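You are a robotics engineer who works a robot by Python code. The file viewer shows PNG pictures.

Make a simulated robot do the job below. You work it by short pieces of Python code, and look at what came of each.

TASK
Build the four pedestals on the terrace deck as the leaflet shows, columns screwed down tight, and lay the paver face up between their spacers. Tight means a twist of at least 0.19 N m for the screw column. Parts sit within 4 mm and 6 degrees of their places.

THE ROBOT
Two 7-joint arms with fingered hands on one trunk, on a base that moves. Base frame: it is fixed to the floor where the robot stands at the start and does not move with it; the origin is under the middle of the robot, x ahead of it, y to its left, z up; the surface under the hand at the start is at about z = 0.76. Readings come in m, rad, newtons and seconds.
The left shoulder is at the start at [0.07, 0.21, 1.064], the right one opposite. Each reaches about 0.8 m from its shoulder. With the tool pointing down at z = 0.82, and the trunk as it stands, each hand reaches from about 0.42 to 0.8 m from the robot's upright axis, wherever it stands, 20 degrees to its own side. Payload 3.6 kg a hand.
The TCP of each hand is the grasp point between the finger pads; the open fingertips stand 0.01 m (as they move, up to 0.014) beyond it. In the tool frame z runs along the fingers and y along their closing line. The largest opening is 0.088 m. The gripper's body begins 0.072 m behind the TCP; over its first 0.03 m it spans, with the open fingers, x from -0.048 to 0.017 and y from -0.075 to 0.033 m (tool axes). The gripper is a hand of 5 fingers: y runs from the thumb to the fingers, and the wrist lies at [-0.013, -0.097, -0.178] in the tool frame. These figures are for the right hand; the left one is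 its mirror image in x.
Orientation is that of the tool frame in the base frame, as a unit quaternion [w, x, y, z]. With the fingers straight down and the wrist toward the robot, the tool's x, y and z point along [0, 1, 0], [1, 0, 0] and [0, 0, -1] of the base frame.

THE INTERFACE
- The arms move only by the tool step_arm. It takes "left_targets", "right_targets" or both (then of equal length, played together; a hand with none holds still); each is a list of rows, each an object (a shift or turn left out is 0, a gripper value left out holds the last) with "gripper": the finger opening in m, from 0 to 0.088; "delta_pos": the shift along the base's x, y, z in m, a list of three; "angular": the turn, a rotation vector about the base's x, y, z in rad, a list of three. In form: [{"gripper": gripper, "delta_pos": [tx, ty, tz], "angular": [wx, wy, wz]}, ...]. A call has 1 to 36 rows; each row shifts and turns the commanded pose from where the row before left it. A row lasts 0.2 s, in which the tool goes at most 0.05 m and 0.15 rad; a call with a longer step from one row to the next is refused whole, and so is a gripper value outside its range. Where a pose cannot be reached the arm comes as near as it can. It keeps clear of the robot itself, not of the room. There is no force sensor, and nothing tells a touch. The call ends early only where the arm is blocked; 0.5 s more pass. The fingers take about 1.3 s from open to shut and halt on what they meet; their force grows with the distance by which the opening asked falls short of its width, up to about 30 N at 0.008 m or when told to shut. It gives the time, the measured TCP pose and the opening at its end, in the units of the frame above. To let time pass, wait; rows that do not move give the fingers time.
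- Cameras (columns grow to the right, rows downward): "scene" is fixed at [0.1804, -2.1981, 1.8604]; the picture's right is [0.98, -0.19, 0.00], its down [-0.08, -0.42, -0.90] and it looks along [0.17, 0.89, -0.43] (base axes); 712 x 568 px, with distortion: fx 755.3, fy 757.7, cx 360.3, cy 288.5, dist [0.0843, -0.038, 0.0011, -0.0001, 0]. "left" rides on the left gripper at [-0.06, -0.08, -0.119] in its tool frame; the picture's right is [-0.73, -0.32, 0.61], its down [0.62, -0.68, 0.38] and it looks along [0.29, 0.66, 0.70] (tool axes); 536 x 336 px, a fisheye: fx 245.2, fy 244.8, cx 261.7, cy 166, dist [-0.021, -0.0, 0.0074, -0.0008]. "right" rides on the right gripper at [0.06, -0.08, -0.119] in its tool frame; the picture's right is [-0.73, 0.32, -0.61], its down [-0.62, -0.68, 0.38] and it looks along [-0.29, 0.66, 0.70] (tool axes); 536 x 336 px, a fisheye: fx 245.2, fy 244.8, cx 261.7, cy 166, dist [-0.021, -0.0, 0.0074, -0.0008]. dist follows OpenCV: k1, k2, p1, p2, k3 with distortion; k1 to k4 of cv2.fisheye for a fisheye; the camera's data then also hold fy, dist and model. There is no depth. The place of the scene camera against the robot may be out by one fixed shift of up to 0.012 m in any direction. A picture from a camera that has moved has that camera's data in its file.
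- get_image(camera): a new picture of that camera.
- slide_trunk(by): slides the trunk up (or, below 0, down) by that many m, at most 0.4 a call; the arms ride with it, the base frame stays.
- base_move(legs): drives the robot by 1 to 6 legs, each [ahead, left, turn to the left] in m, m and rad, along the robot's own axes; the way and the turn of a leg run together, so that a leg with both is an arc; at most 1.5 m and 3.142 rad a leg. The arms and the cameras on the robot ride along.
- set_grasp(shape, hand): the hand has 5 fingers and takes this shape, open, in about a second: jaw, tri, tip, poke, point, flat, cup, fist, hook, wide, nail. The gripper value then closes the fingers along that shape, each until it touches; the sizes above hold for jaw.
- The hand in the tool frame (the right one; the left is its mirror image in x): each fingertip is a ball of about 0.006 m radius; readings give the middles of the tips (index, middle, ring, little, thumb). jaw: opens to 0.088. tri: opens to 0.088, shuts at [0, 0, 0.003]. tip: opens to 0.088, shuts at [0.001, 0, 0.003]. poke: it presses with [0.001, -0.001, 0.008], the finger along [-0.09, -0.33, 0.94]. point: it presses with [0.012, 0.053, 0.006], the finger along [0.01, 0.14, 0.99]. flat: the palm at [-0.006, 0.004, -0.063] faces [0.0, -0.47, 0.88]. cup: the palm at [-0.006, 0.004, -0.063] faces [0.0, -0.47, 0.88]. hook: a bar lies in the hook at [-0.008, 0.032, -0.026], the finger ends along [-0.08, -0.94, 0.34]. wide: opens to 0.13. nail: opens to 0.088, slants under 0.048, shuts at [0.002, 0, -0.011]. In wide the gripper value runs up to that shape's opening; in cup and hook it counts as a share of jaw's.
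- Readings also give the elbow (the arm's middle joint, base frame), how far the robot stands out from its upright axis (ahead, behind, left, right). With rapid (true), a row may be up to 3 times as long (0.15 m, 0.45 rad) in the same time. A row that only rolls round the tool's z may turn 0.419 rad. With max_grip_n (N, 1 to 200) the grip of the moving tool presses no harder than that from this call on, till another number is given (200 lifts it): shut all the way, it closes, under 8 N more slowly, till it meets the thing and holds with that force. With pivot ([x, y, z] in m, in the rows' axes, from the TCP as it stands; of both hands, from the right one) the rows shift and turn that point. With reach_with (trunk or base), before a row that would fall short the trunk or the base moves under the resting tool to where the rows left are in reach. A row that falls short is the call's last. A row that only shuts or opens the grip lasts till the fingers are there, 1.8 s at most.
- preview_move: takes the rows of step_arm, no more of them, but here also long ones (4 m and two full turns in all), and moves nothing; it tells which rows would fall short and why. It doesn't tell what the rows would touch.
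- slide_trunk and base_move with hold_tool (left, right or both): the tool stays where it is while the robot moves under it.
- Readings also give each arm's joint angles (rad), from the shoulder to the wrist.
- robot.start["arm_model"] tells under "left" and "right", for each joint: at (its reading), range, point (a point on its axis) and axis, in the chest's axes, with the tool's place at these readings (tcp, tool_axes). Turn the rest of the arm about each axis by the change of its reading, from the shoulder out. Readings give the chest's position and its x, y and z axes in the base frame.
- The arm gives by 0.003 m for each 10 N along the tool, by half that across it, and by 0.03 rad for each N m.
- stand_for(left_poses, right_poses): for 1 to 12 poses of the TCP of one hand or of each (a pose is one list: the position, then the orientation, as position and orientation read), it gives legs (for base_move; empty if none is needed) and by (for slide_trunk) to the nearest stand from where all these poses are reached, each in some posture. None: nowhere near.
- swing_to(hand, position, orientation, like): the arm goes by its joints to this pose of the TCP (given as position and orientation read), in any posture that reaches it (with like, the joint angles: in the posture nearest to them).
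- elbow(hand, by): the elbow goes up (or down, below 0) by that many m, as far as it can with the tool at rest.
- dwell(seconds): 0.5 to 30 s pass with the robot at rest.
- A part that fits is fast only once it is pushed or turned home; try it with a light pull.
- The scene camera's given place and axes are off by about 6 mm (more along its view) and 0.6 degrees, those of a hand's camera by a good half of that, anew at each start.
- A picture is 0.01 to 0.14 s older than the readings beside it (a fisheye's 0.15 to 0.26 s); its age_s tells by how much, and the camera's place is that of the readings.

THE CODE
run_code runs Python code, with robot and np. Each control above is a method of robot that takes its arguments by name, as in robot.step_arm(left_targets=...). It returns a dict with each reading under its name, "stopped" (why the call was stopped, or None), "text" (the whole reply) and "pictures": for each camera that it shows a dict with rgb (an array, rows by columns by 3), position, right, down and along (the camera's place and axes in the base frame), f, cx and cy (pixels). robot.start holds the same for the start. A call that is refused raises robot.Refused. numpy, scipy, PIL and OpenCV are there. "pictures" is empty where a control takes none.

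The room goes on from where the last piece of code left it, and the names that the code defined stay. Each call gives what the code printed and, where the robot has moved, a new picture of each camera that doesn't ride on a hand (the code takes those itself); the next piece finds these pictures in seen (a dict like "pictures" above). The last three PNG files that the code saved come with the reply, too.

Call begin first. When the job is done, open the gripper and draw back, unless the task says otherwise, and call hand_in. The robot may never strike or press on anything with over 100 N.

Request:
begin()

```text
The code runs in /workdir/runs/start0.
clock: 0.0
left_position: [0.5494, 0.1462, 1.0129]
left_orientation: [-0.001, 0.706, 0.708, 0.0]
left_grip_width: 0.0877
left_shape: jaw
left_fingertips: [[-0.0058, 0.0491, 0.0017], [0.0093, 0.0496, 0.0029], [0.0229, 0.0504, 0.0006], [0.0359, 0.0483, -0.0161], [-0.0005, -0.0503, 0.0005]]
left_joint angles: [1.911, 0.77, -1.592, 1.857, 1.292, -1.41, 1.112]
left_elbow: [0.296, 0.402, 1.1443]
right_position: [0.5119, -0.2959, 1.0089]
right_orientation: [-0.001, 0.707, 0.707, -0.001]
right_grip_width: 0.0878
right_shape: jaw
right_fingertips: [[0.0053, 0.0497, 0.0019], [-0.0089, 0.0497, 0.0031], [-0.0239, 0.0508, -0.0002], [-0.0355, 0.0475, -0.0166], [0.0001, -0.0499, 0.0013]]
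right_joint angles: [1.766, 1.211, -1.389, 1.974, 1.33, -1.41, 0.768]
right_elbow: [0.2019, -0.4857, 1.0955]
trunk travel left (down, up): [-0.6, 0.34]
robot x, y, heading: [-0.0019, 0.0019, 0.002]
stands out: [0.613, 0.267, 0.466, 0.556]
chest position: [0.0027, -0.0014, 1.064]
chest axes: [[1.0, 0.0, -0.0014], [0.0, 1.0, 0.0003], [0.0014, -0.0003, 1.0]]
at 0 s; pictures: scene
```

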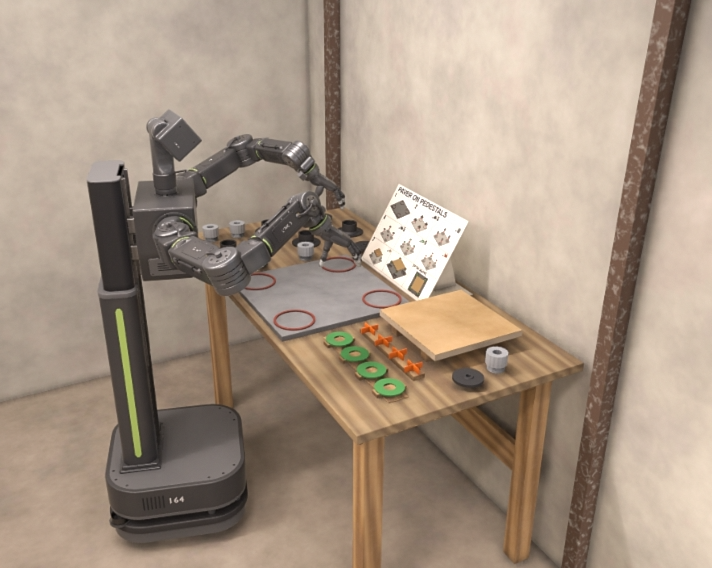

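```python
from PIL import Image
import cv2, json
print(robot.start.keys())
print({k:v for k,v in robot.start.items() if k not in('pictures','text')})
def save(p,name,s=1):
    im=p['rgb'] if isinstance(p,dict) else p
    im=Image.fromarray(np.asarray(im).astype(np.uint8))
    if s!=1: im=im.resize((int(im.width*s),int(im.height*s)),Image.LANCZOS)
    im.save(name)
r=robot.get_image(camera='left'); L=r['pictures']['left']; print({k:v for k,v in L.items() if k!='rgb'})
r=robot.get_image(camera='right'); R=r['pictures']['right']
S=robot.start['pictures']['scene'];print({k:v for k,v in S.items() if k!='rgb'})
save(L,'l.png',2);save(R,'r.png',2);save(S['rgb'][160:440,180:600],'s.png',3)
```

```text
dict_keys(['stopped', 'text', 'clock', 'left_position', 'left_orientation', 'left_grip_width', 'left_shape', 'left_fingertips', 'left_joint angles', 'left_elbow', 'right_position', 'right_orientation', 'right_grip_width', 'right_shape', 'right_fingertips', 'right_joint angles', 'right_elbow', 'trunk travel left (down, up)', 'robot x, y, heading', 'stands out', 'chest position', 'chest axes', 'pictures', 'arm_model'])
{'stopped': None, 'clock': 0.0, 'left_position': [0.5494, 0.1462, 1.0129], 'left_orientation': [-0.001, 0.706, 0.708, 0.0], 'left_grip_width': 0.0877, 'left_shape': 'jaw', 'left_fingertips': [[-0.0058, 0.0491, 0.0017], [0.0093, 0.0496, 0.0029], [0.0229, 0.0504, 0.0006], [0.0359, 0.0483, -0.0161], [-0.0005, -0.0503, 0.0005]], 'left_joint angles': [1.911, 0.77, -1.592, 1.857, 1.292, -1.41, 1.112], 'left_elbow': [0.296, 0.402, 1.1443], 'right_position': [0.5119, -0.2959, 1.0089], 'right_orientation': [-0.001, 0.707, 0.707, -0.001], 'right_grip_width': 0.0878, 'right_shape': 'jaw', 'right_fingertips': [[0.0053, 0.0497, 0.0019], [-0.0089, 0.0497, 0.0031], [-0.0239, 0.0508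, -0.0002], [-0.0355, 0.0475, -0.0166], [0.0001, -0.0499, 0.0013]], 'right_joint angles': [1.766, 1.211, -1.389, 1.974, 1.33, -1.41, 0.768], 'right_elbow': [0.2019, -0.4857, 1.0955], 'trunk travel left (down, up)': [-0.6, 0.34], 'robot x, y, heading': [-0.0019, 0.0019, 0.002], 'stands out': [0.613, 0.267, 0.466, 0.556], 'chest position': [0.0027, -0.0014, 1.064], 'chest axes': [[1.0, 0.0, -0.0014], [0.0, 1.0, 0.0003], [0.0014, -0.0003, 1.0]], 'arm_model': {'left': {'at': [1.91061, 0.77004, -1.59209, 1.8572, 1.29085, -1.41075, 1.1123], 'range': [[-1.15192, 2.96706], [-0.40143, 2.56563], [-2.56563, 2.56563], [0.03491, 2.51327], [-2.86234, 2.86234], [-1.41372, 1.41372], [-3.00197, 3.00197]], 'point': [[0.0685, 0.1427, 0.0], [0.0685, 0.2106, 0.0], [0.1308, 0.2747, 0.0221], [0.2953, 0.4033, 0.0798], [0.3611, 0.3344, 0.101], [0.4492, 0.1591, 0.1281], [0.4824, 0.1591, 0.0842]], 'axis': [[0.0, -1.0, 0.0003], [-0.3347, 0.0003, 0.9423], [-0.6765, -0.6962, -0.24], [0.3207, 0.0149, -0.9471], [-0.4448, 0.8851, -0.1366], [-0.7151, -0.4429, -0.5408], [-0.6032, 0.0001, 0.7976]], 'slides': [False, False, False, False, False, False, False], 'tcp': [0.5464, 0.1465, -0.0496], 'tool_axes': [[-0.0002, 1.0, -0.0002], [1.0, 0.0002, 0.0018], [0.0018, -0.0002, -1.0]]}, 'right': {'at': [1.76558, 1.21126, -1.38911, 1.97397, 1.33046, -1.4104, 0.76777], 'range': [[-1.15192, 2.96706], [-0.40143, 2.56563], [-2.56563, 2.56563], [0.03491, 2.51327], [-2.86234, 2.86234], [-1.41372, 1.41372], [-3.00197, 3.00197]], 'point': [[0.0685, -0.142, 0.0001], [0.0685, -0.2099, 0.0001], [0.1003, -0.2961, 0.0065], [0.1996, -0.487, 0.0316], [0.2805, -0.4442, 0.0656], [0.4118, -0.3085, 0.1252], [0.445, -0.3085, 0.0813]], 'axis': [[0.0, -1.0, 0.0003], [0.1949, -0.0003, -0.9808], [0.3451, -0.936, 0.0689], [-0.3575, -0.0633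, 0.9317], [0.6629, 0.6856, 0.3009], [0.5539, -0.7194, 0.4191], [0.6032, -0.0002, -0.7976]], 'slides': [False, False, False, False, False, False, False], 'tcp': [0.509, -0.2959, -0.0525], 'tool_axes': [[0.0001, 1.0, -0.0002], [1.0, -0.0001, 0.0018], [0.0018, -0.0002, -1.0]]}}}
{'position': array([0.4707, 0.0857, 1.1325]), 'right': array([-0.3231, -0.7256, -0.6077]), 'down': array([-0.6822,  0.6236, -0.3819]), 'along': array([ 0.6559,  0.2911, -0.6964]), 'f': 245.2, 'cx': 261.7, 'cy': 166.0, 'fy': 244.8, 'dist': array([-0.021 , -0.    ,  0.0074, -0.0008]), 'model': 'fisheye', 'age_s': 0.217}
{'position': array([ 0.1804, -2.1981,  1.8604]), 'right': array([ 0.9819, -0.1892,  0.    ]), 'down': array([-0.0813, -0.4218, -0.903 ]), 'along': array([ 0.1708,  0.8867, -0.4296]), 'f': 755.3, 'cx': 360.3, 'cy': 288.5, 'fy': 757.7, 'dist': array([ 0.0843, -0.038 ,  0.0011, -0.0001,  0.    ]), 'model': 'radial', 'age_s': 0.069}
at 0 s; pictures: l.png, r.png, s.png
```

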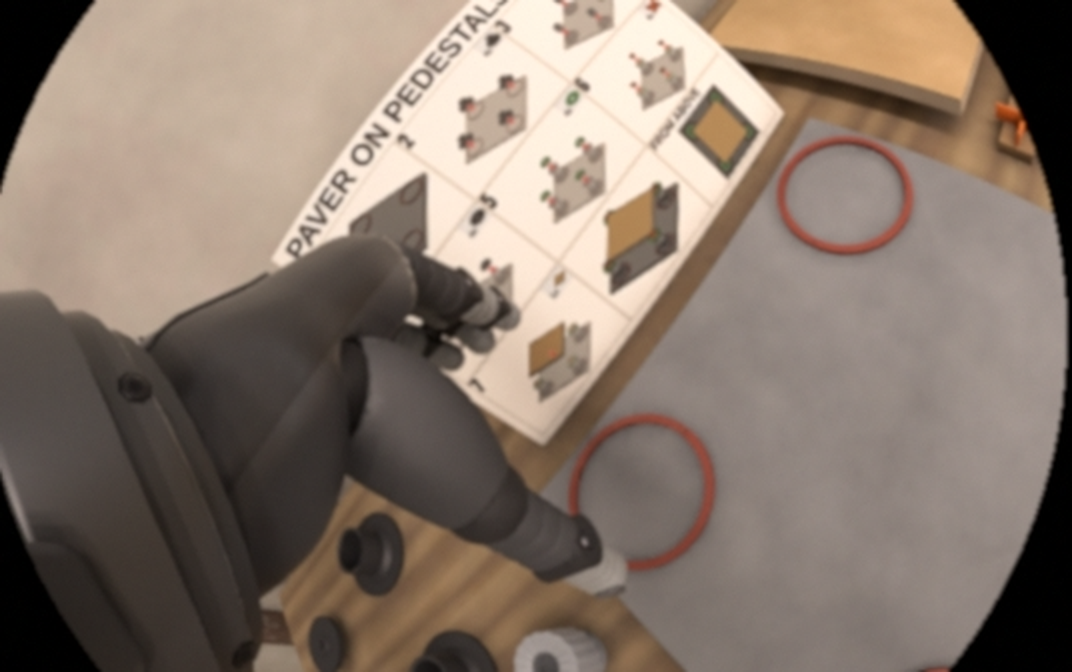

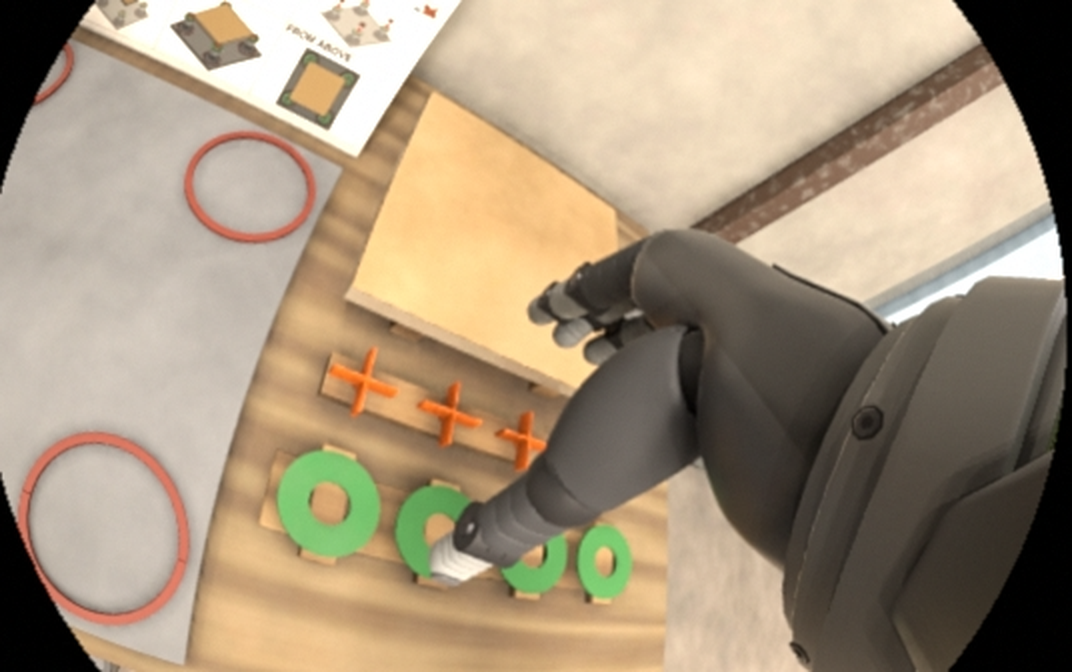

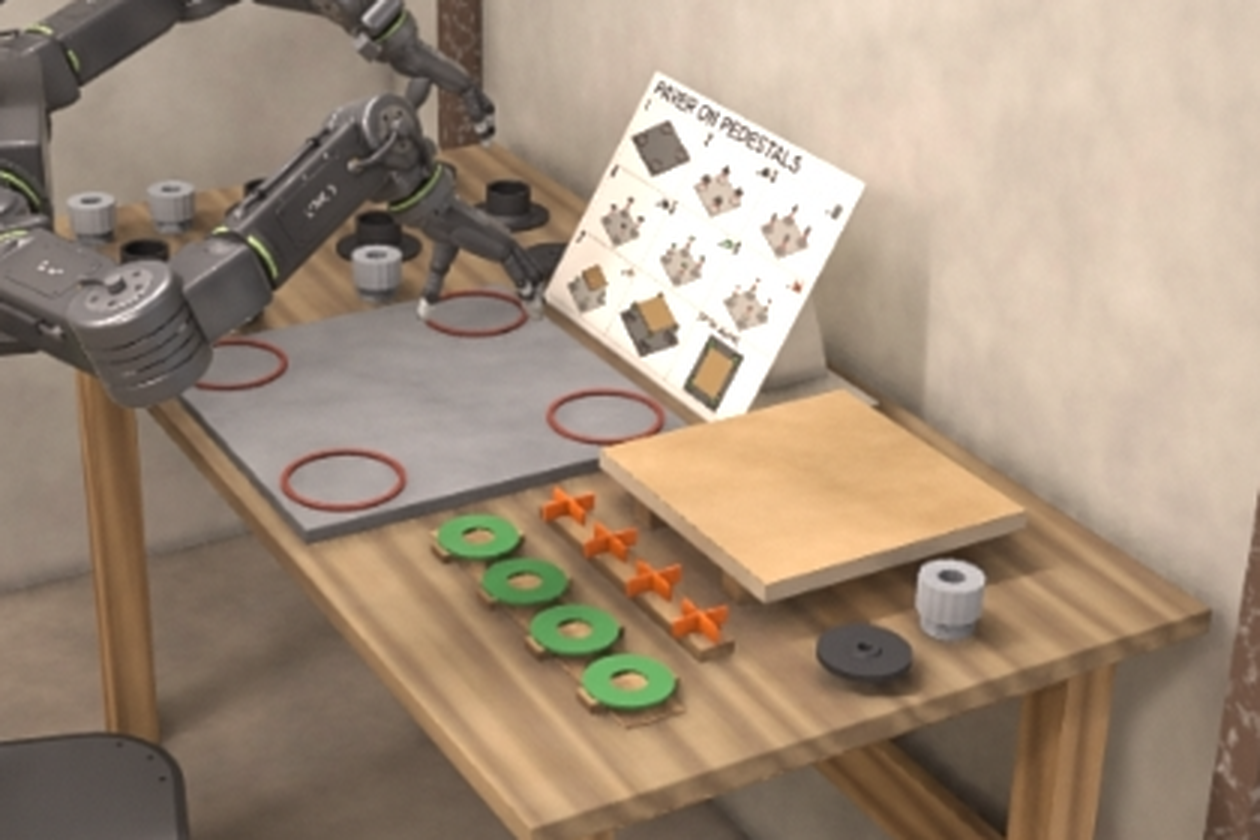

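```python
import time
from scipy.spatial.transform import Rotation as Rot
np.set_printoptions(precision=4,suppress=True,linewidth=150)
def camR(c): return np.array([c['right'],c['down'],c['along']],float)
def proj(c,P):
    P=np.asarray(P,float); sh=P.shape[:-1]; P=P.reshape(-1,3)
    Q=(P-np.array(c['position']))@camR(c).T
    d=c['dist']
    if c['model']=='fisheye':
        r=np.hypot(Q[:,0],Q[:,1]); th=np.arctan2(r,Q[:,2])
        td=th*(1+d[0]*th**2+d[1]*th**4+d[2]*th**6+d[3]*th**8)
        s=td/np.maximum(r,1e-9); x=Q[:,0]*s;y=Q[:,1]*s
        x[th>1.5]=1e3
    else:
        a=Q[:,0]/Q[:,2];b=Q[:,1]/Q[:,2];r2=a*a+b*b
        k=1+d[0]*r2+d[1]*r2**2+d[4]*r2**3
        x=a*k+2*d[2]*a*b+d[3]*(r2+2*a*a); y=b*k+d[2]*(r2+2*b*b)+2*d[3]*a*b
    return np.stack([c['f']*x+c['cx'],c['fy']*y+c['cy']],-1).reshape(sh+(2,))
def ray(c,uv):
    uv=np.asarray(uv,float); sh=uv.shape[:-1]; uv=uv.reshape(-1,2)
    x=(uv[:,0]-c['cx'])/c['f'];y=(uv[:,1]-c['cy'])/c['fy'];d=c['dist']
    if c['model']=='fisheye':
        td=np.hypot(x,y);th=td.copy()
        for i in range(12): th=td/(1+d[0]*th**2+d[1]*th**4+d[2]*th**6+d[3]*th**8)
        s=np.sin(th)/np.maximum(td,1e-9); Q=np.stack([x*s,y*s,np.cos(th)],-1)
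    else:
        K=np.array([[c['f'],0,c['cx']],[0,c['fy'],c['cy']],[0,0,1]])
        u=cv2.undistortPoints(uv.reshape(-1,1,2),K,np.array(d)).reshape(-1,2)
        Q=np.c_[u,np.ones(len(u))];Q/=np.linalg.norm(Q,axis=1)[:,None]
    return (Q@camR(c)).reshape(sh+(3,))
def onz(c,uv,z):
    d=ray(c,uv);p=np.array(c['position']);return p+d*((z-p[2])/d[...,2])[...,None]
def tri(obs):
    A=np.zeros((3,3));b=np.zeros(3)
    for c,uv in obs:
        d=ray(c,uv);M=np.eye(3)-np.outer(d,d);A+=M;b+=M@np.array(c['position'])
    P=np.linalg.solve(A,b);return P,[np.round(proj(c,P)-uv,1) for c,uv in obs]
def topview(c,x0,x1,y0,y1,z,res=0.001,grid=0.05):
    # up = +x, left = +y
    xs=np.arange(x1,x0,-res);ys=np.arange(y1,y0,-res)
    X,Y=np.meshgrid(xs,ys,indexing='ij')
    uv=proj(c,np.stack([X,Y,np.full_like(X,z)],-1)).astype(np.float32)
    im=cv2.remap(np.ascontiguousarray(c['rgb']),uv[...,0],uv[...,1],cv2.INTER_CUBIC)
    if grid:
        for x in np.arange(np.ceil(x0/grid)*grid,x1,grid):
            r=int(round((x1-x)/res));cv2.line(im,(0,r),(8,r),(255,255,0),1);cv2.putText(im,'%.2f'%x,(10,r+4),0,0.4,(255,255,0),1)
            for y in np.arange(np.ceil(y0/grid)*grid,y1,grid):
                cv2.drawMarker(im,(int(round((y1-y)/res)),r),(0,255,255),cv2.MARKER_CROSS,5,1)
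        for y in np.arange(np.ceil(y0/grid)*grid,y1,grid):
            cc=int(round((y1-y)/res));cv2.putText(im,'%.2f'%y,(cc-15,12),0,0.4,(255,255,0),1)
    return im
def look(c,P,fov=40,n=800,up=(0,0,1),h=None):
    h=h or n
    a=np.array(P,float)-c['position'];a/=np.linalg.norm(a)
    r=np.cross(a,up);r/=np.linalg.norm(r);d=np.cross(a,r)
    f=n/2/np.tan(np.radians(fov/2))
    U,V=np.meshgrid(np.arange(n)-n/2,np.arange(h)-h/2)
    D=a+U[...,None]/f*r+V[...,None]/f*d
    uv=proj(c,np.array(c['position'])+D).astype(np.float32)
    im=cv2.remap(np.ascontiguousarray(c['rgb']),uv[...,0],uv[...,1],cv2.INTER_CUBIC)
    return dict(rgb=im,position=np.array(c['position']),right=r,down=d,along=a,f=f,fy=f,cx=n/2,cy=h/2,dist=np.zeros(5),model='radial')
save(topview(S,0.2,1.1,-0.85,0.85,0.76,0.0013,0.1),'s.png')
save(topview(L,0.2,1.1,-0.5,0.7,0.76,0.0012,0.1),'l.png')
save(topview(R,0.2,1.1,-0.85,0.35,0.76,0.0012,0.1),'r.png')
```

```text
at 0 s; pictures: s.png, l.png, r.png
```

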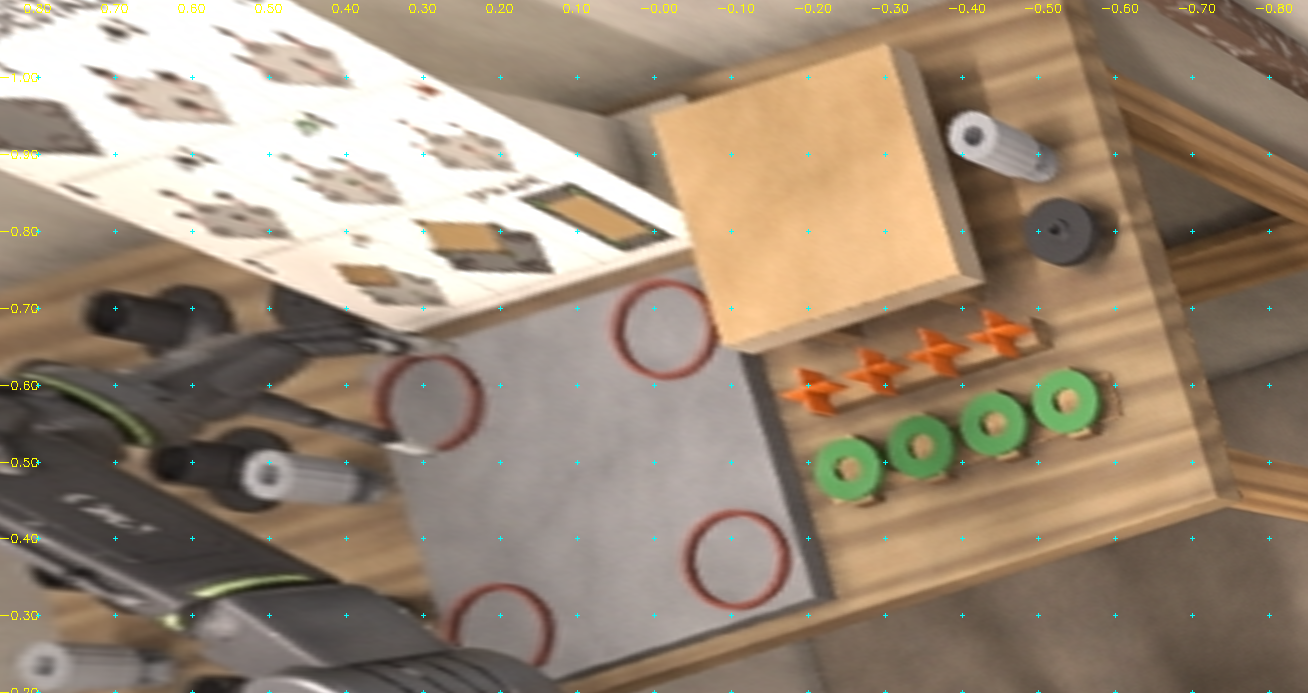

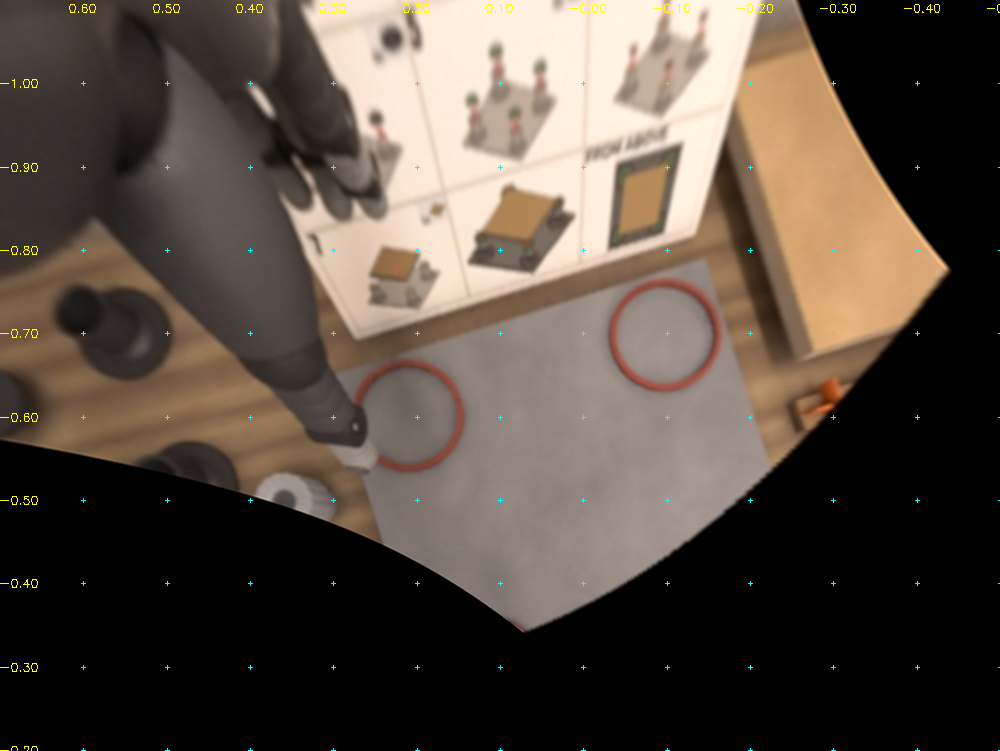

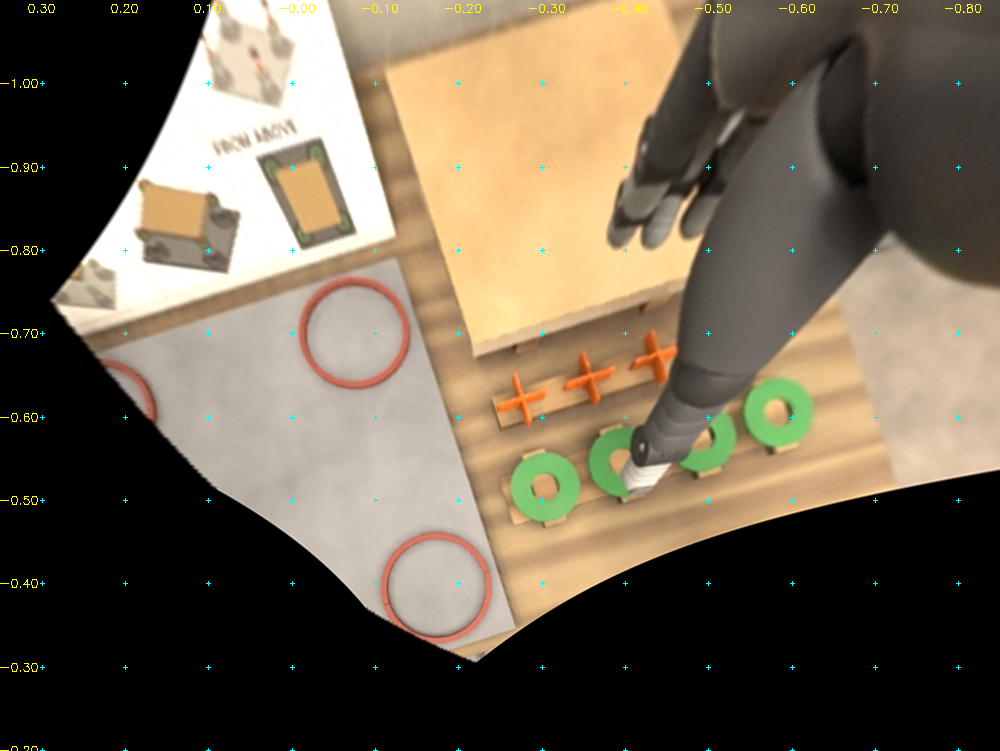

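```python
def sc(u,v): return np.array([180+(u+0.5)/3-0.5,160+(v+0.5)/3-0.5])
def h2(u,v): return (np.array([u,v])+0.5)/2-0.5
print('BL',tri([(S,sc(545,300)),(L,h2(543,444))]))
print('TL',tri([(S,sc(657,72)),(L,h2(272,260))]))
print('BR',tri([(R,h2(357,155)),(L,h2(783,112))]))
print('ring FR',tri([(S,sc(605,416)),(R,h2(249,186)),(L,h2(846,195))]))
print('ring FL',tri([(S,sc(476,312)),(L,h2(641,491))]))
print('ring NR',tri([(S,sc(343,479)),(R,h2(103,527))]))
print('paver c',tri([(S,sc(603,450)),(R,h2(349,288)),(L,h2(965,100))]))
print('green',tri([(S,sc(478,535)),(R,h2(328,503))]))
print('orange',tri([(S,sc(569,500)),(R,h2(364,380))]))
ST={'r':robot.start}
def upd(r):
    ST['r']=r
    if r.get('stopped'): print('STOPPED:',r['stopped'])
    return r
def q2R(q): return Rot.from_quat([q[1],q[2],q[3],q[0]]).as_matrix()
def R2q(M):
    q=Rot.from_matrix(M).as_quat();return [float(q[3]),float(q[0]),float(q[1]),float(q[2])]
def pose(h): 
    r=ST['r'];return np.array(r[h+'_position']),q2R(r[h+'_orientation'])
def shot(h):
    r=robot.get_image(camera=h)
    if 'left_position' in r: ST['r']=r
    return r['pictures'][h]
r=robot.get_image(camera='left');print(r.keys());print(r['text'])
help(robot.step_arm)
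```

```text
BL (array([0.6639, 0.2536, 0.7921]), [array([ 2. , -1.5]), array([3.6, 3.9])])
TL (array([0.7976, 0.2939, 1.0414]), [array([-0.2,  1.9]), array([-3.8, -1.3])])
BR (array([ 0.8086, -0.1266,  0.7715]), [array([ 0. , -0.1]), array([0.1, 0. ])])
ring FR (array([ 0.6668, -0.0838,  0.7945]), [array([ 3.2, -0.1]), array([-5. , -1.3]), array([ 4.6, -0.2])])
ring FL (array([0.5719, 0.1905, 0.8092]), [array([ 2.6, -1.1]), array([3.8, 5.7])])
ring NR (array([ 0.3829, -0.1766,  0.7932]), [array([5.6, 0.5]), array([-8.2,  8.9])])
paver c (array([ 0.6334, -0.2164,  0.8263]), [array([ 2.8, -0.9]), array([-3.5,  0.9]), array([3.1, 0.7])])
green (array([ 0.4961, -0.2967,  0.7886]), [array([ 4.2, -1.2]), array([-4.9,  7.3])])
orange (array([ 0.5872, -0.2704,  0.8052]), [array([ 2.7, -1.6]), array([-3.5,  5.4])])
dict_keys(['stopped', 'text', 'taken', 'pictures'])
taken
Help on function call in module __main__:

call(**given)
at 0 s; pictures: none, as the robot has not moved
```

```python
def Rz(a): return Rot.from_rotvec([0,0,a]).as_matrix()
def Rv(v): return Rot.from_rotvec(v).as_matrix()
RD=np.array([[0,1,0],[1,0,0],[0,0,-1]],float).T   # columns = tool axes
def rows_to(p0,R0,p1,R1,step=0.035,astep=0.12,g=None,nmin=1):
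    dp=np.array(p1)-p0; w=Rot.from_matrix(R1@R0.T).as_rotvec()
    n=max(nmin,int(np.ceil(np.linalg.norm(dp)/step)),int(np.ceil(np.linalg.norm(w)/astep)))
    rows=[dict(delta_pos=[float(x) for x in dp/n],angular=[float(x) for x in w/n]) for i in range(n)]
    if g is not None:
        for r_ in rows: r_['gripper']=float(g)
    return rows
def play(h,rows,**kw):
    for i in range(0,len(rows),36):
        r=upd(robot.step_arm(**{h+'_targets':rows[i:i+36]},**kw))
        if r['stopped']: break
    return r
def err(h,p,R):
    p0,R0=pose(h);return np.array(p)-p0,Rot.from_matrix(R@R0.T).as_rotvec()
def go(h,p=None,R=None,step=0.035,astep=0.12,g=None,quiet=False,**kw):
    p0,R0=pose(h)
    p=p0 if p is None else np.array(p,float); R=R0 if R is None else R
    r=play(h,rows_to(p0,R0,p,R,step,astep,g),**kw)
    e=err(h,p,R)
    if not quiet: print(h,'at',pose(h)[0],'err mm',np.round(e[0]*1e3,1),'deg',np.round(np.degrees(e[1]),1),'grip',r[h+'_grip_width'],'t',r['clock'])
    return r
def prev(h,p,R):
    p0,R0=pose(h)
    r=robot.preview_move(**{h+'_targets':rows_to(p0,R0,p,R,0.2,0.5)});return r
CAM={'left':(np.array([-0.06,-0.08,-0.119]),np.array([[-0.73,-0.32,0.61],[0.62,-0.68,0.38],[0.29,0.66,0.70]])),
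     'right':(np.array([0.06,-0.08,-0.119]),np.array([[-0.73,0.32,-0.61],[-0.62,-0.68,0.38],[-0.29,0.66,0.70]]))}
for h,c in (('left',L),('right',R)):
    p,Rm=pose(h); print(h,Rm.T@(c['position']-p),camR(c)@Rm)
    CAM[h]=(Rm.T@(c['position']-p),camR(c)@Rm)
def vcam(h,p,Rm):
    c=dict(L);c['position']=np.array(p)+Rm@CAM[h][0];M=CAM[h][1]@Rm.T;c['right'],c['down'],c['along']=M;return c
LB=np.array([0.69,0.27,0.772]);LR=np.array([0.8086,-0.1266,0.7715]);LT=np.array([0.80,0.30,1.04])
eu=LR-LB;ev=LT-LB;nl=np.cross(eu,ev);nl/=np.linalg.norm(nl);print(nl)
def lp(a,b): return LB+a*eu+b*ev
for p in ([0.60,0.22,0.97],[0.62,0.25,0.97],[0.62,0.15,0.95]):
  for yaw in (0,0.3,0.6):
    Rm=Rz(yaw)@RD;c=vcam('left',p,Rm)
    tips=np.array(p)+np.array(ST['r']['left_fingertips'])@Rm.T
    print(p,yaw,'clear',((tips-LB)@nl).min().round(3),'dist',np.linalg.norm(lp(.5,.5)-c['position']).round(3),proj(c,[lp(0,0),lp(1,0),lp(0,1),lp(1,1)]).round(0).tolist())
```

```text
left [-0.0601 -0.079  -0.1196] [[-0.7255 -0.3243  0.6071]
 [ 0.625  -0.6799  0.3837]
 [ 0.2883  0.6577  0.6959]]
right [ 0.0612 -0.0791 -0.1205] [[-0.7274  0.3219 -0.6061]
 [-0.6231 -0.6799  0.3867]
 [-0.2875  0.6589  0.695 ]]
[-0.8815 -0.2641  0.3914]
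[0.6, 0.22, 0.97] 0 clear 0.119 dist 0.346 [[300.0, 216.0], [427.0, 31.0], [129.0, 98.0], [316.0, -90.0]]
[0.6, 0.22, 0.97] 0.3 clear 0.123 dist 0.324 [[312.0, 199.0], [487.0, 44.0], [159.0, 55.0], [393.0, -116.0]]
[0.6, 0.22, 0.97] 0.6 clear 0.125 dist 0.301 [[327.0, 186.0], [546.0, 79.0], [196.0, 15.0], [488.0, -128.0]]
[0.62, 0.25, 0.97] 0 clear 0.094 dist 0.337 [[321.0, 215.0], [443.0, 27.0], [141.0, 86.0], [335.0, -98.0]]
[0.62, 0.25, 0.97] 0.3 clear 0.098 dist 0.315 [[332.0, 204.0], [505.0, 45.0], [172.0, 46.0], [416.0, -121.0]]
[0.62, 0.25, 0.97] 0.6 clear 0.099 dist 0.292 [[345.0, 197.0], [566.0, 87.0], [209.0, 10.0], [245462.0, -129.0]]
[0.62, 0.15, 0.95] 0 clear 0.112 dist 0.31 [[263.0, 249.0], [410.0, 46.0], [89.0, 140.0], [283.0, -83.0]]
[0.62, 0.15, 0.95] 0.3 clear 0.116 dist 0.293 [[268.0, 222.0], [465.0, 56.0], [114.0, 91.0], [354.0, -114.0]]
[0.62, 0.15, 0.95] 0.6 clear 0.118 dist 0.273 [[280.0, 198.0], [520.0, 85.0], [146.0, 45.0], [441.0, -135.0]]
at 0 s; pictures: none, as the robot has not moved
```

```python
def freemask(h):
    m=np.zeros((336,536),np.uint8)
    cv2.circle(m,(262,166),265,1,-1)
    poly=np.array([[0,140],[40,140],[75,160],[135,128],[190,110],[235,128],[268,150],[255,185],[235,190],[270,240],[322,280],[320,305],[260,298],[180,250],[145,300],[145,336],[0,336]])
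    if h=='right': poly=np.c_[536-poly[:,0]-4,poly[:,1]]
    cv2.fillPoly(m,[poly.astype(np.int32)],0);m[:4]=0;m[-4:]=0
    return m
FM={h:freemask(h) for h in('left','right')}
def visible(h,c,P):
    uv=np.round(proj(c,P)).astype(int);ok=(uv[...,0]>=0)&(uv[...,0]<536)&(uv[...,1]>=0)&(uv[...,1]<336)
    out=np.zeros(ok.shape,bool);out[ok]=FM[h][uv[ok][:,1],uv[ok][:,0]]>0;return out
rng=np.random.default_rng(0)
def search(h,a0,a1,b0,b1,n=20000):
    P=np.array([lp(a,b) for a in np.linspace(a0,a1,4) for b in np.linspace(b0,b1,4)]);res=[]
    for i in range(n):
        p=rng.uniform([0.55,-0.2,0.88],[0.8,0.35,1.12]);yaw=rng.uniform(-0.4,0.9);pit=rng.uniform(0,0.9)
        Rm=Rz(yaw)@Rv([0,-pit,0])@RD
        tips=p+np.array(ST['r'][h+'_fingertips'])@Rm.T
        if ((tips-LB)@nl).min()<0.045: continue
        c=vcam(h,p,Rm)
        if not visible(h,c,P).all(): continue
        d=P-c['position'];dd=np.linalg.norm(d,axis=1);s=(dd**3/np.abs(d@nl)).max()**.5
        res.append((s,p,yaw,pit))
    res.sort(key=lambda t:t[0]);return res[:3]
for a in((0,0.67,0.3,0.9),(0.33,1,0.3,0.9),(0.0,0.67,0,0.6),(0.33,1,0,0.6)):
    for t in search('left',*a): print(a,t)
```

```text
(0, 0.67, 0.3, 0.9) (np.float64(0.38550798047364543), array([0.659 , 0.2018, 1.0299]), 0.32294520514391856, 0.6547752083214085)
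(0, 0.67, 0.3, 0.9) (np.float64(0.3859429069336016), array([0.6188, 0.2158, 0.9998]), 0.45187132991966494, 0.659669889787879)
(0, 0.67, 0.3, 0.9) (np.float64(0.3874791970092417), array([0.6407, 0.2298, 0.9977]), 0.38892611151471135, 0.5942994399202219)
(0.33, 1, 0.3, 0.9) (np.float64(0.37813074546834363), array([0.6593, 0.0541, 1.0215]), 0.4613039591229944, 0.7441574137447299)
(0.33, 1, 0.3, 0.9) (np.float64(0.3819804899441524), array([0.6966, 0.052 , 1.0335]), 0.3222248748291745, 0.6239784406020202)
(0.33, 1, 0.3, 0.9) (np.float64(0.38593295046172205), array([0.7025, 0.0871, 1.0301]), 0.34346265164725065, 0.7076677757488264)
(0.0, 0.67, 0, 0.6) (np.float64(0.371300154145358), array([0.5931, 0.1957, 0.9024]), 0.4904530920449739, 0.697285301121431)
(0.0, 0.67, 0, 0.6) (np.float64(0.3716043647417703), array([0.6239, 0.1867, 0.9477]), 0.4793086593320729, 0.6568771551186945)
(0.0, 0.67, 0, 0.6) (np.float64(0.37697183118123334), array([0.6449, 0.1815, 0.9564]), 0.4358795776801555, 0.6629043655584741)
(0.33, 1, 0, 0.6) (np.float64(0.36832747363145435), array([0.6344, 0.0623, 0.9079]), 0.4866782870778872, 0.7119703102021875)
(0.33, 1, 0, 0.6) (np.float64(0.37225942165648435), array([0.6328, 0.0552, 0.9282]), 0.4302565917828294, 0.683283181819286)
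(0.33, 1, 0, 0.6) (np.float64(0.37624658471473493), array([0.6273, 0.0494, 0.9233]), 0.441353472417361, 0.7257274588085295)
at 0 s; pictures: none, as the robot has not moved
```

```python
def leaf(c,a0=-0.03,a1=1.03,b0=-0.03,b1=1.03,W=1300):
    H=int(W*(b1-b0)*np.linalg.norm(ev)/((a1-a0)*np.linalg.norm(eu)))
    A,B=np.meshgrid(np.linspace(a0,a1,W),np.linspace(b1,b0,H))
    uv=proj(c,LB+A[...,None]*eu+B[...,None]*ev).astype(np.float32)
    return cv2.remap(np.ascontiguousarray(c['rgb']),uv[...,0],uv[...,1],cv2.INTER_LANCZOS4)
Rl=Rz(0.4)@Rv([0,-0.65,0])@RD
r=prev('left',[0.645,0.19,1.0],Rl);print(r['text'])
go('left',[0.645,0.19,1.0],Rl)
c1=shot('left');save(leaf(c1),'a.png')
go('left',[0.675,0.06,1.0],Rl)
c2=shot('left');save(leaf(c2),'b.png')
```

```text
every row is in reach
left fingertips at the last pose, as now bent (base frame): [[0.683, 0.201, 1.029], [0.679, 0.214, 1.029], [0.672, 0.227, 1.031], [0.656, 0.234, 1.043], [0.608, 0.175, 0.97]]
left at [0.6448 0.1885 1.0003] err mm [ 0.2  1.5 -0.3] deg [ 0.1 -0.1  0.4] grip 0.0878 t 2.6
left at [0.6742 0.0615 1.0019] err mm [ 0.8 -1.5 -1.9] deg [ 0.   0.2 -0.3] grip 0.0878 t 4.0
at 4 s; pictures: scene, a.png, b.png
```

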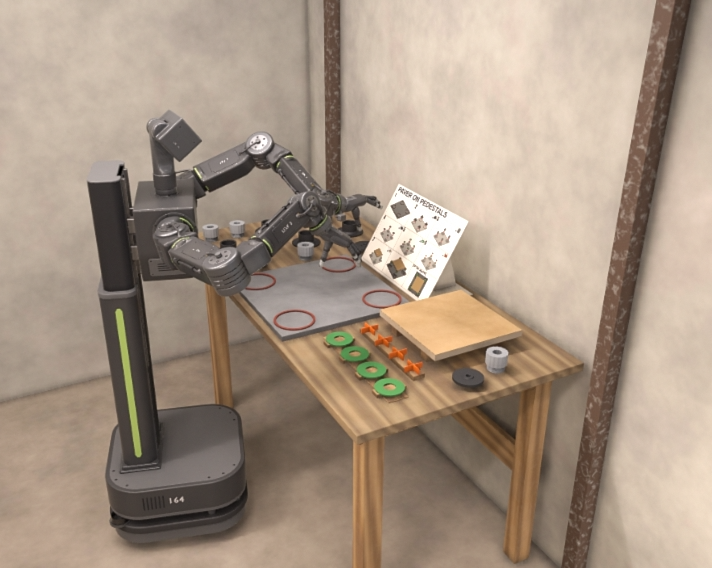

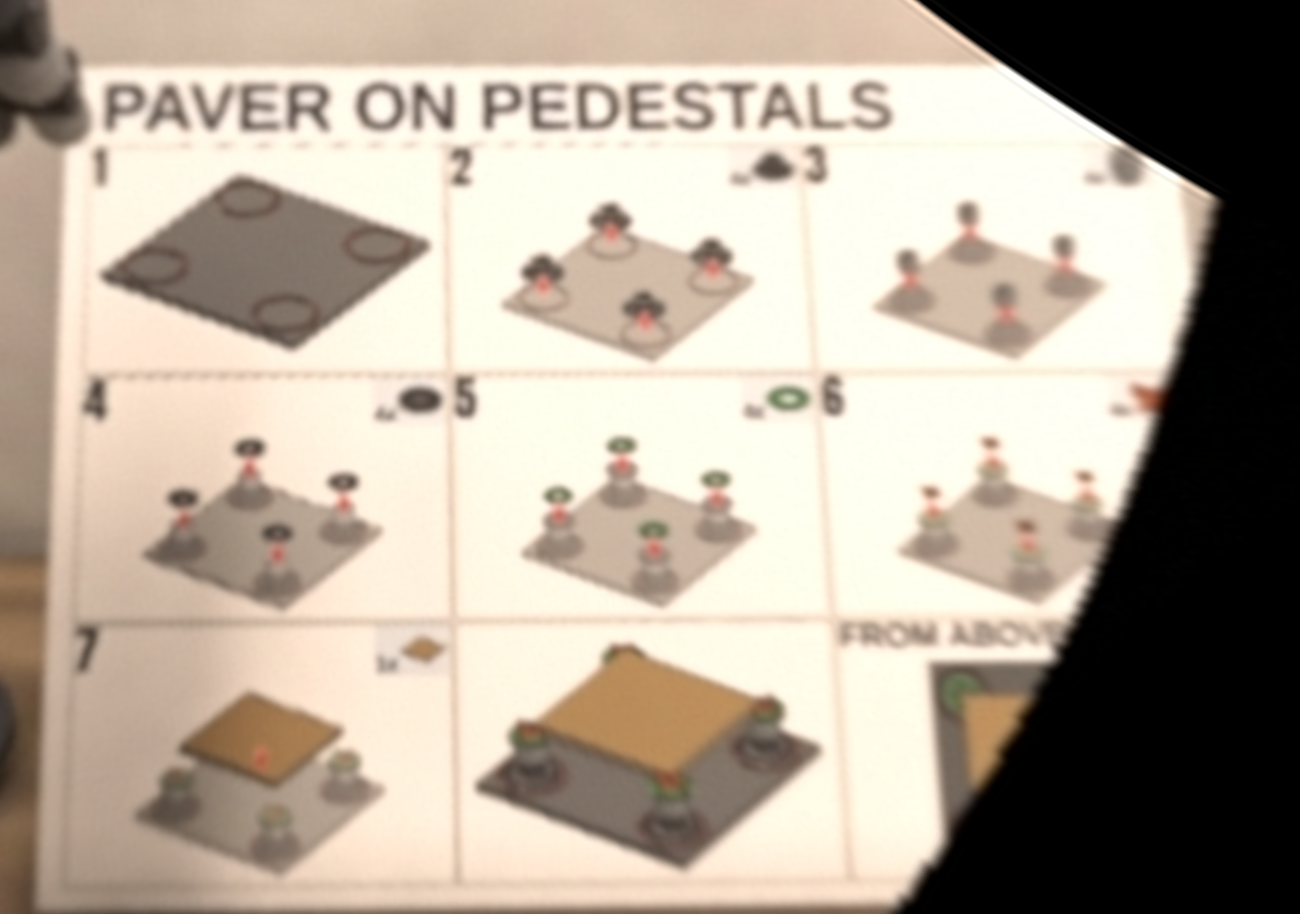

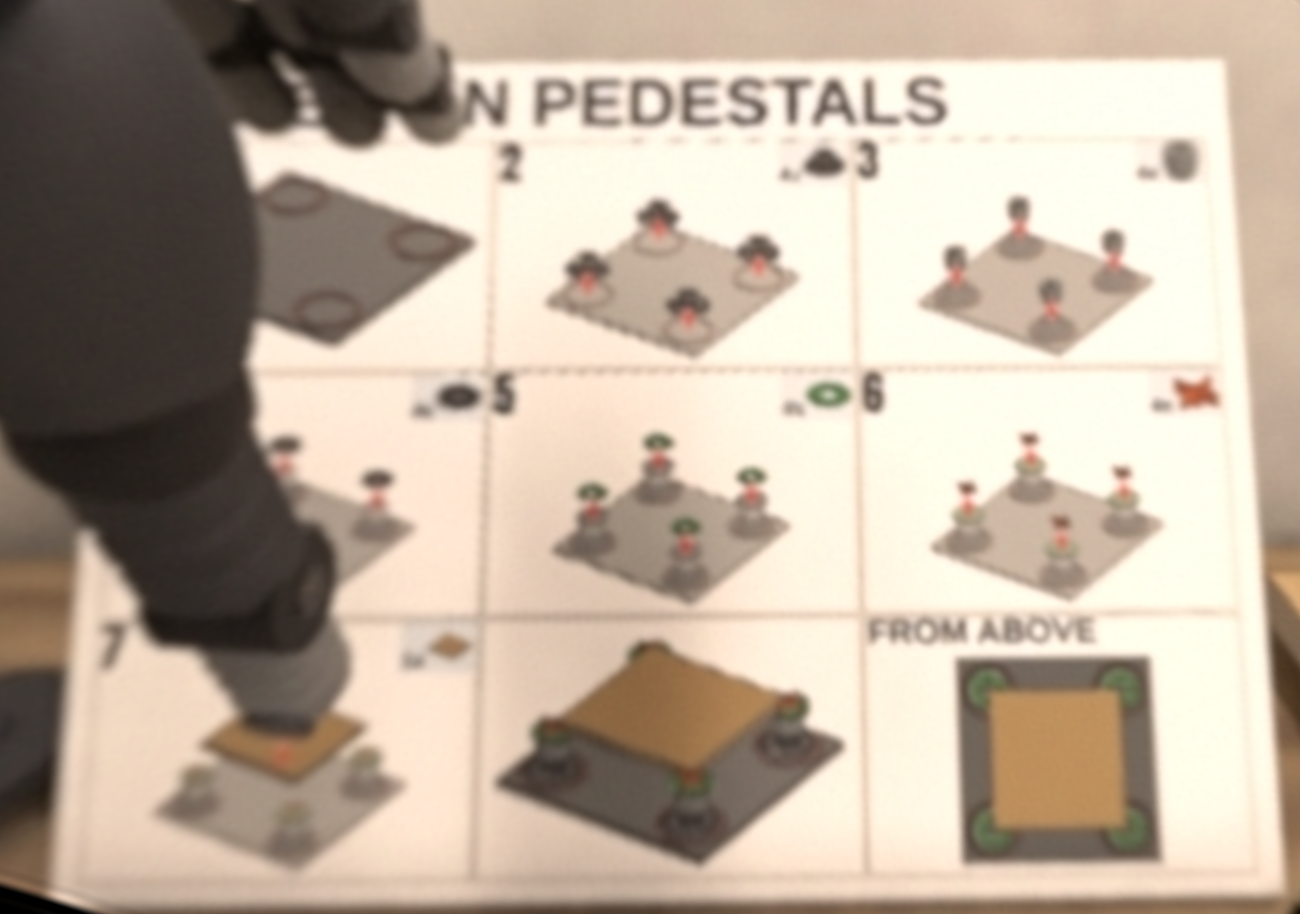

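```python
PIC={}
go('left',[0.55,0.15,1.05],Rz(0.3)@RD)
PIC['l0']=shot('left')
print(prev('left',[0.45,0.45,1.07],Rz(0.9)@RD)['text'])
go('left',[0.45,0.45,1.07],Rz(0.9)@RD)
PIC['l1']=shot('left')
save(PIC['l1'],'a.png',2)
save(topview(PIC['l1'],0.0,0.9,-0.1,1.0,0.77,0.001,0.1),'b.png')
```

```text
left at [0.5502 0.1517 1.0467] err mm [-0.2 -1.7  3.3] deg [-0.2  0.1  0.4] grip 0.0878 t 5.8
left hand would fall short: row 2 (row 2: joint 3, 6 at its end (1 is at the shoulder); short by 0.1 m and 0.192 rad; another posture of the arm reaches the last pose; with reach_with the robot looks for a place from which the rows are in reach)
left fingertips at the last pose, as now bent (base frame): [[0.484, 0.484, 1.07], [0.474, 0.494, 1.069], [0.463, 0.503, 1.072], [0.452, 0.509, 1.088], [0.419, 0.41, 1.071]]
left at [0.484  0.3583 1.0648] err mm [-34.   91.7   5.2] deg [ 0.3  0.2 10.2] grip 0.0878 t 8.7
at 9 s; pictures: scene, a.png, b.png
```

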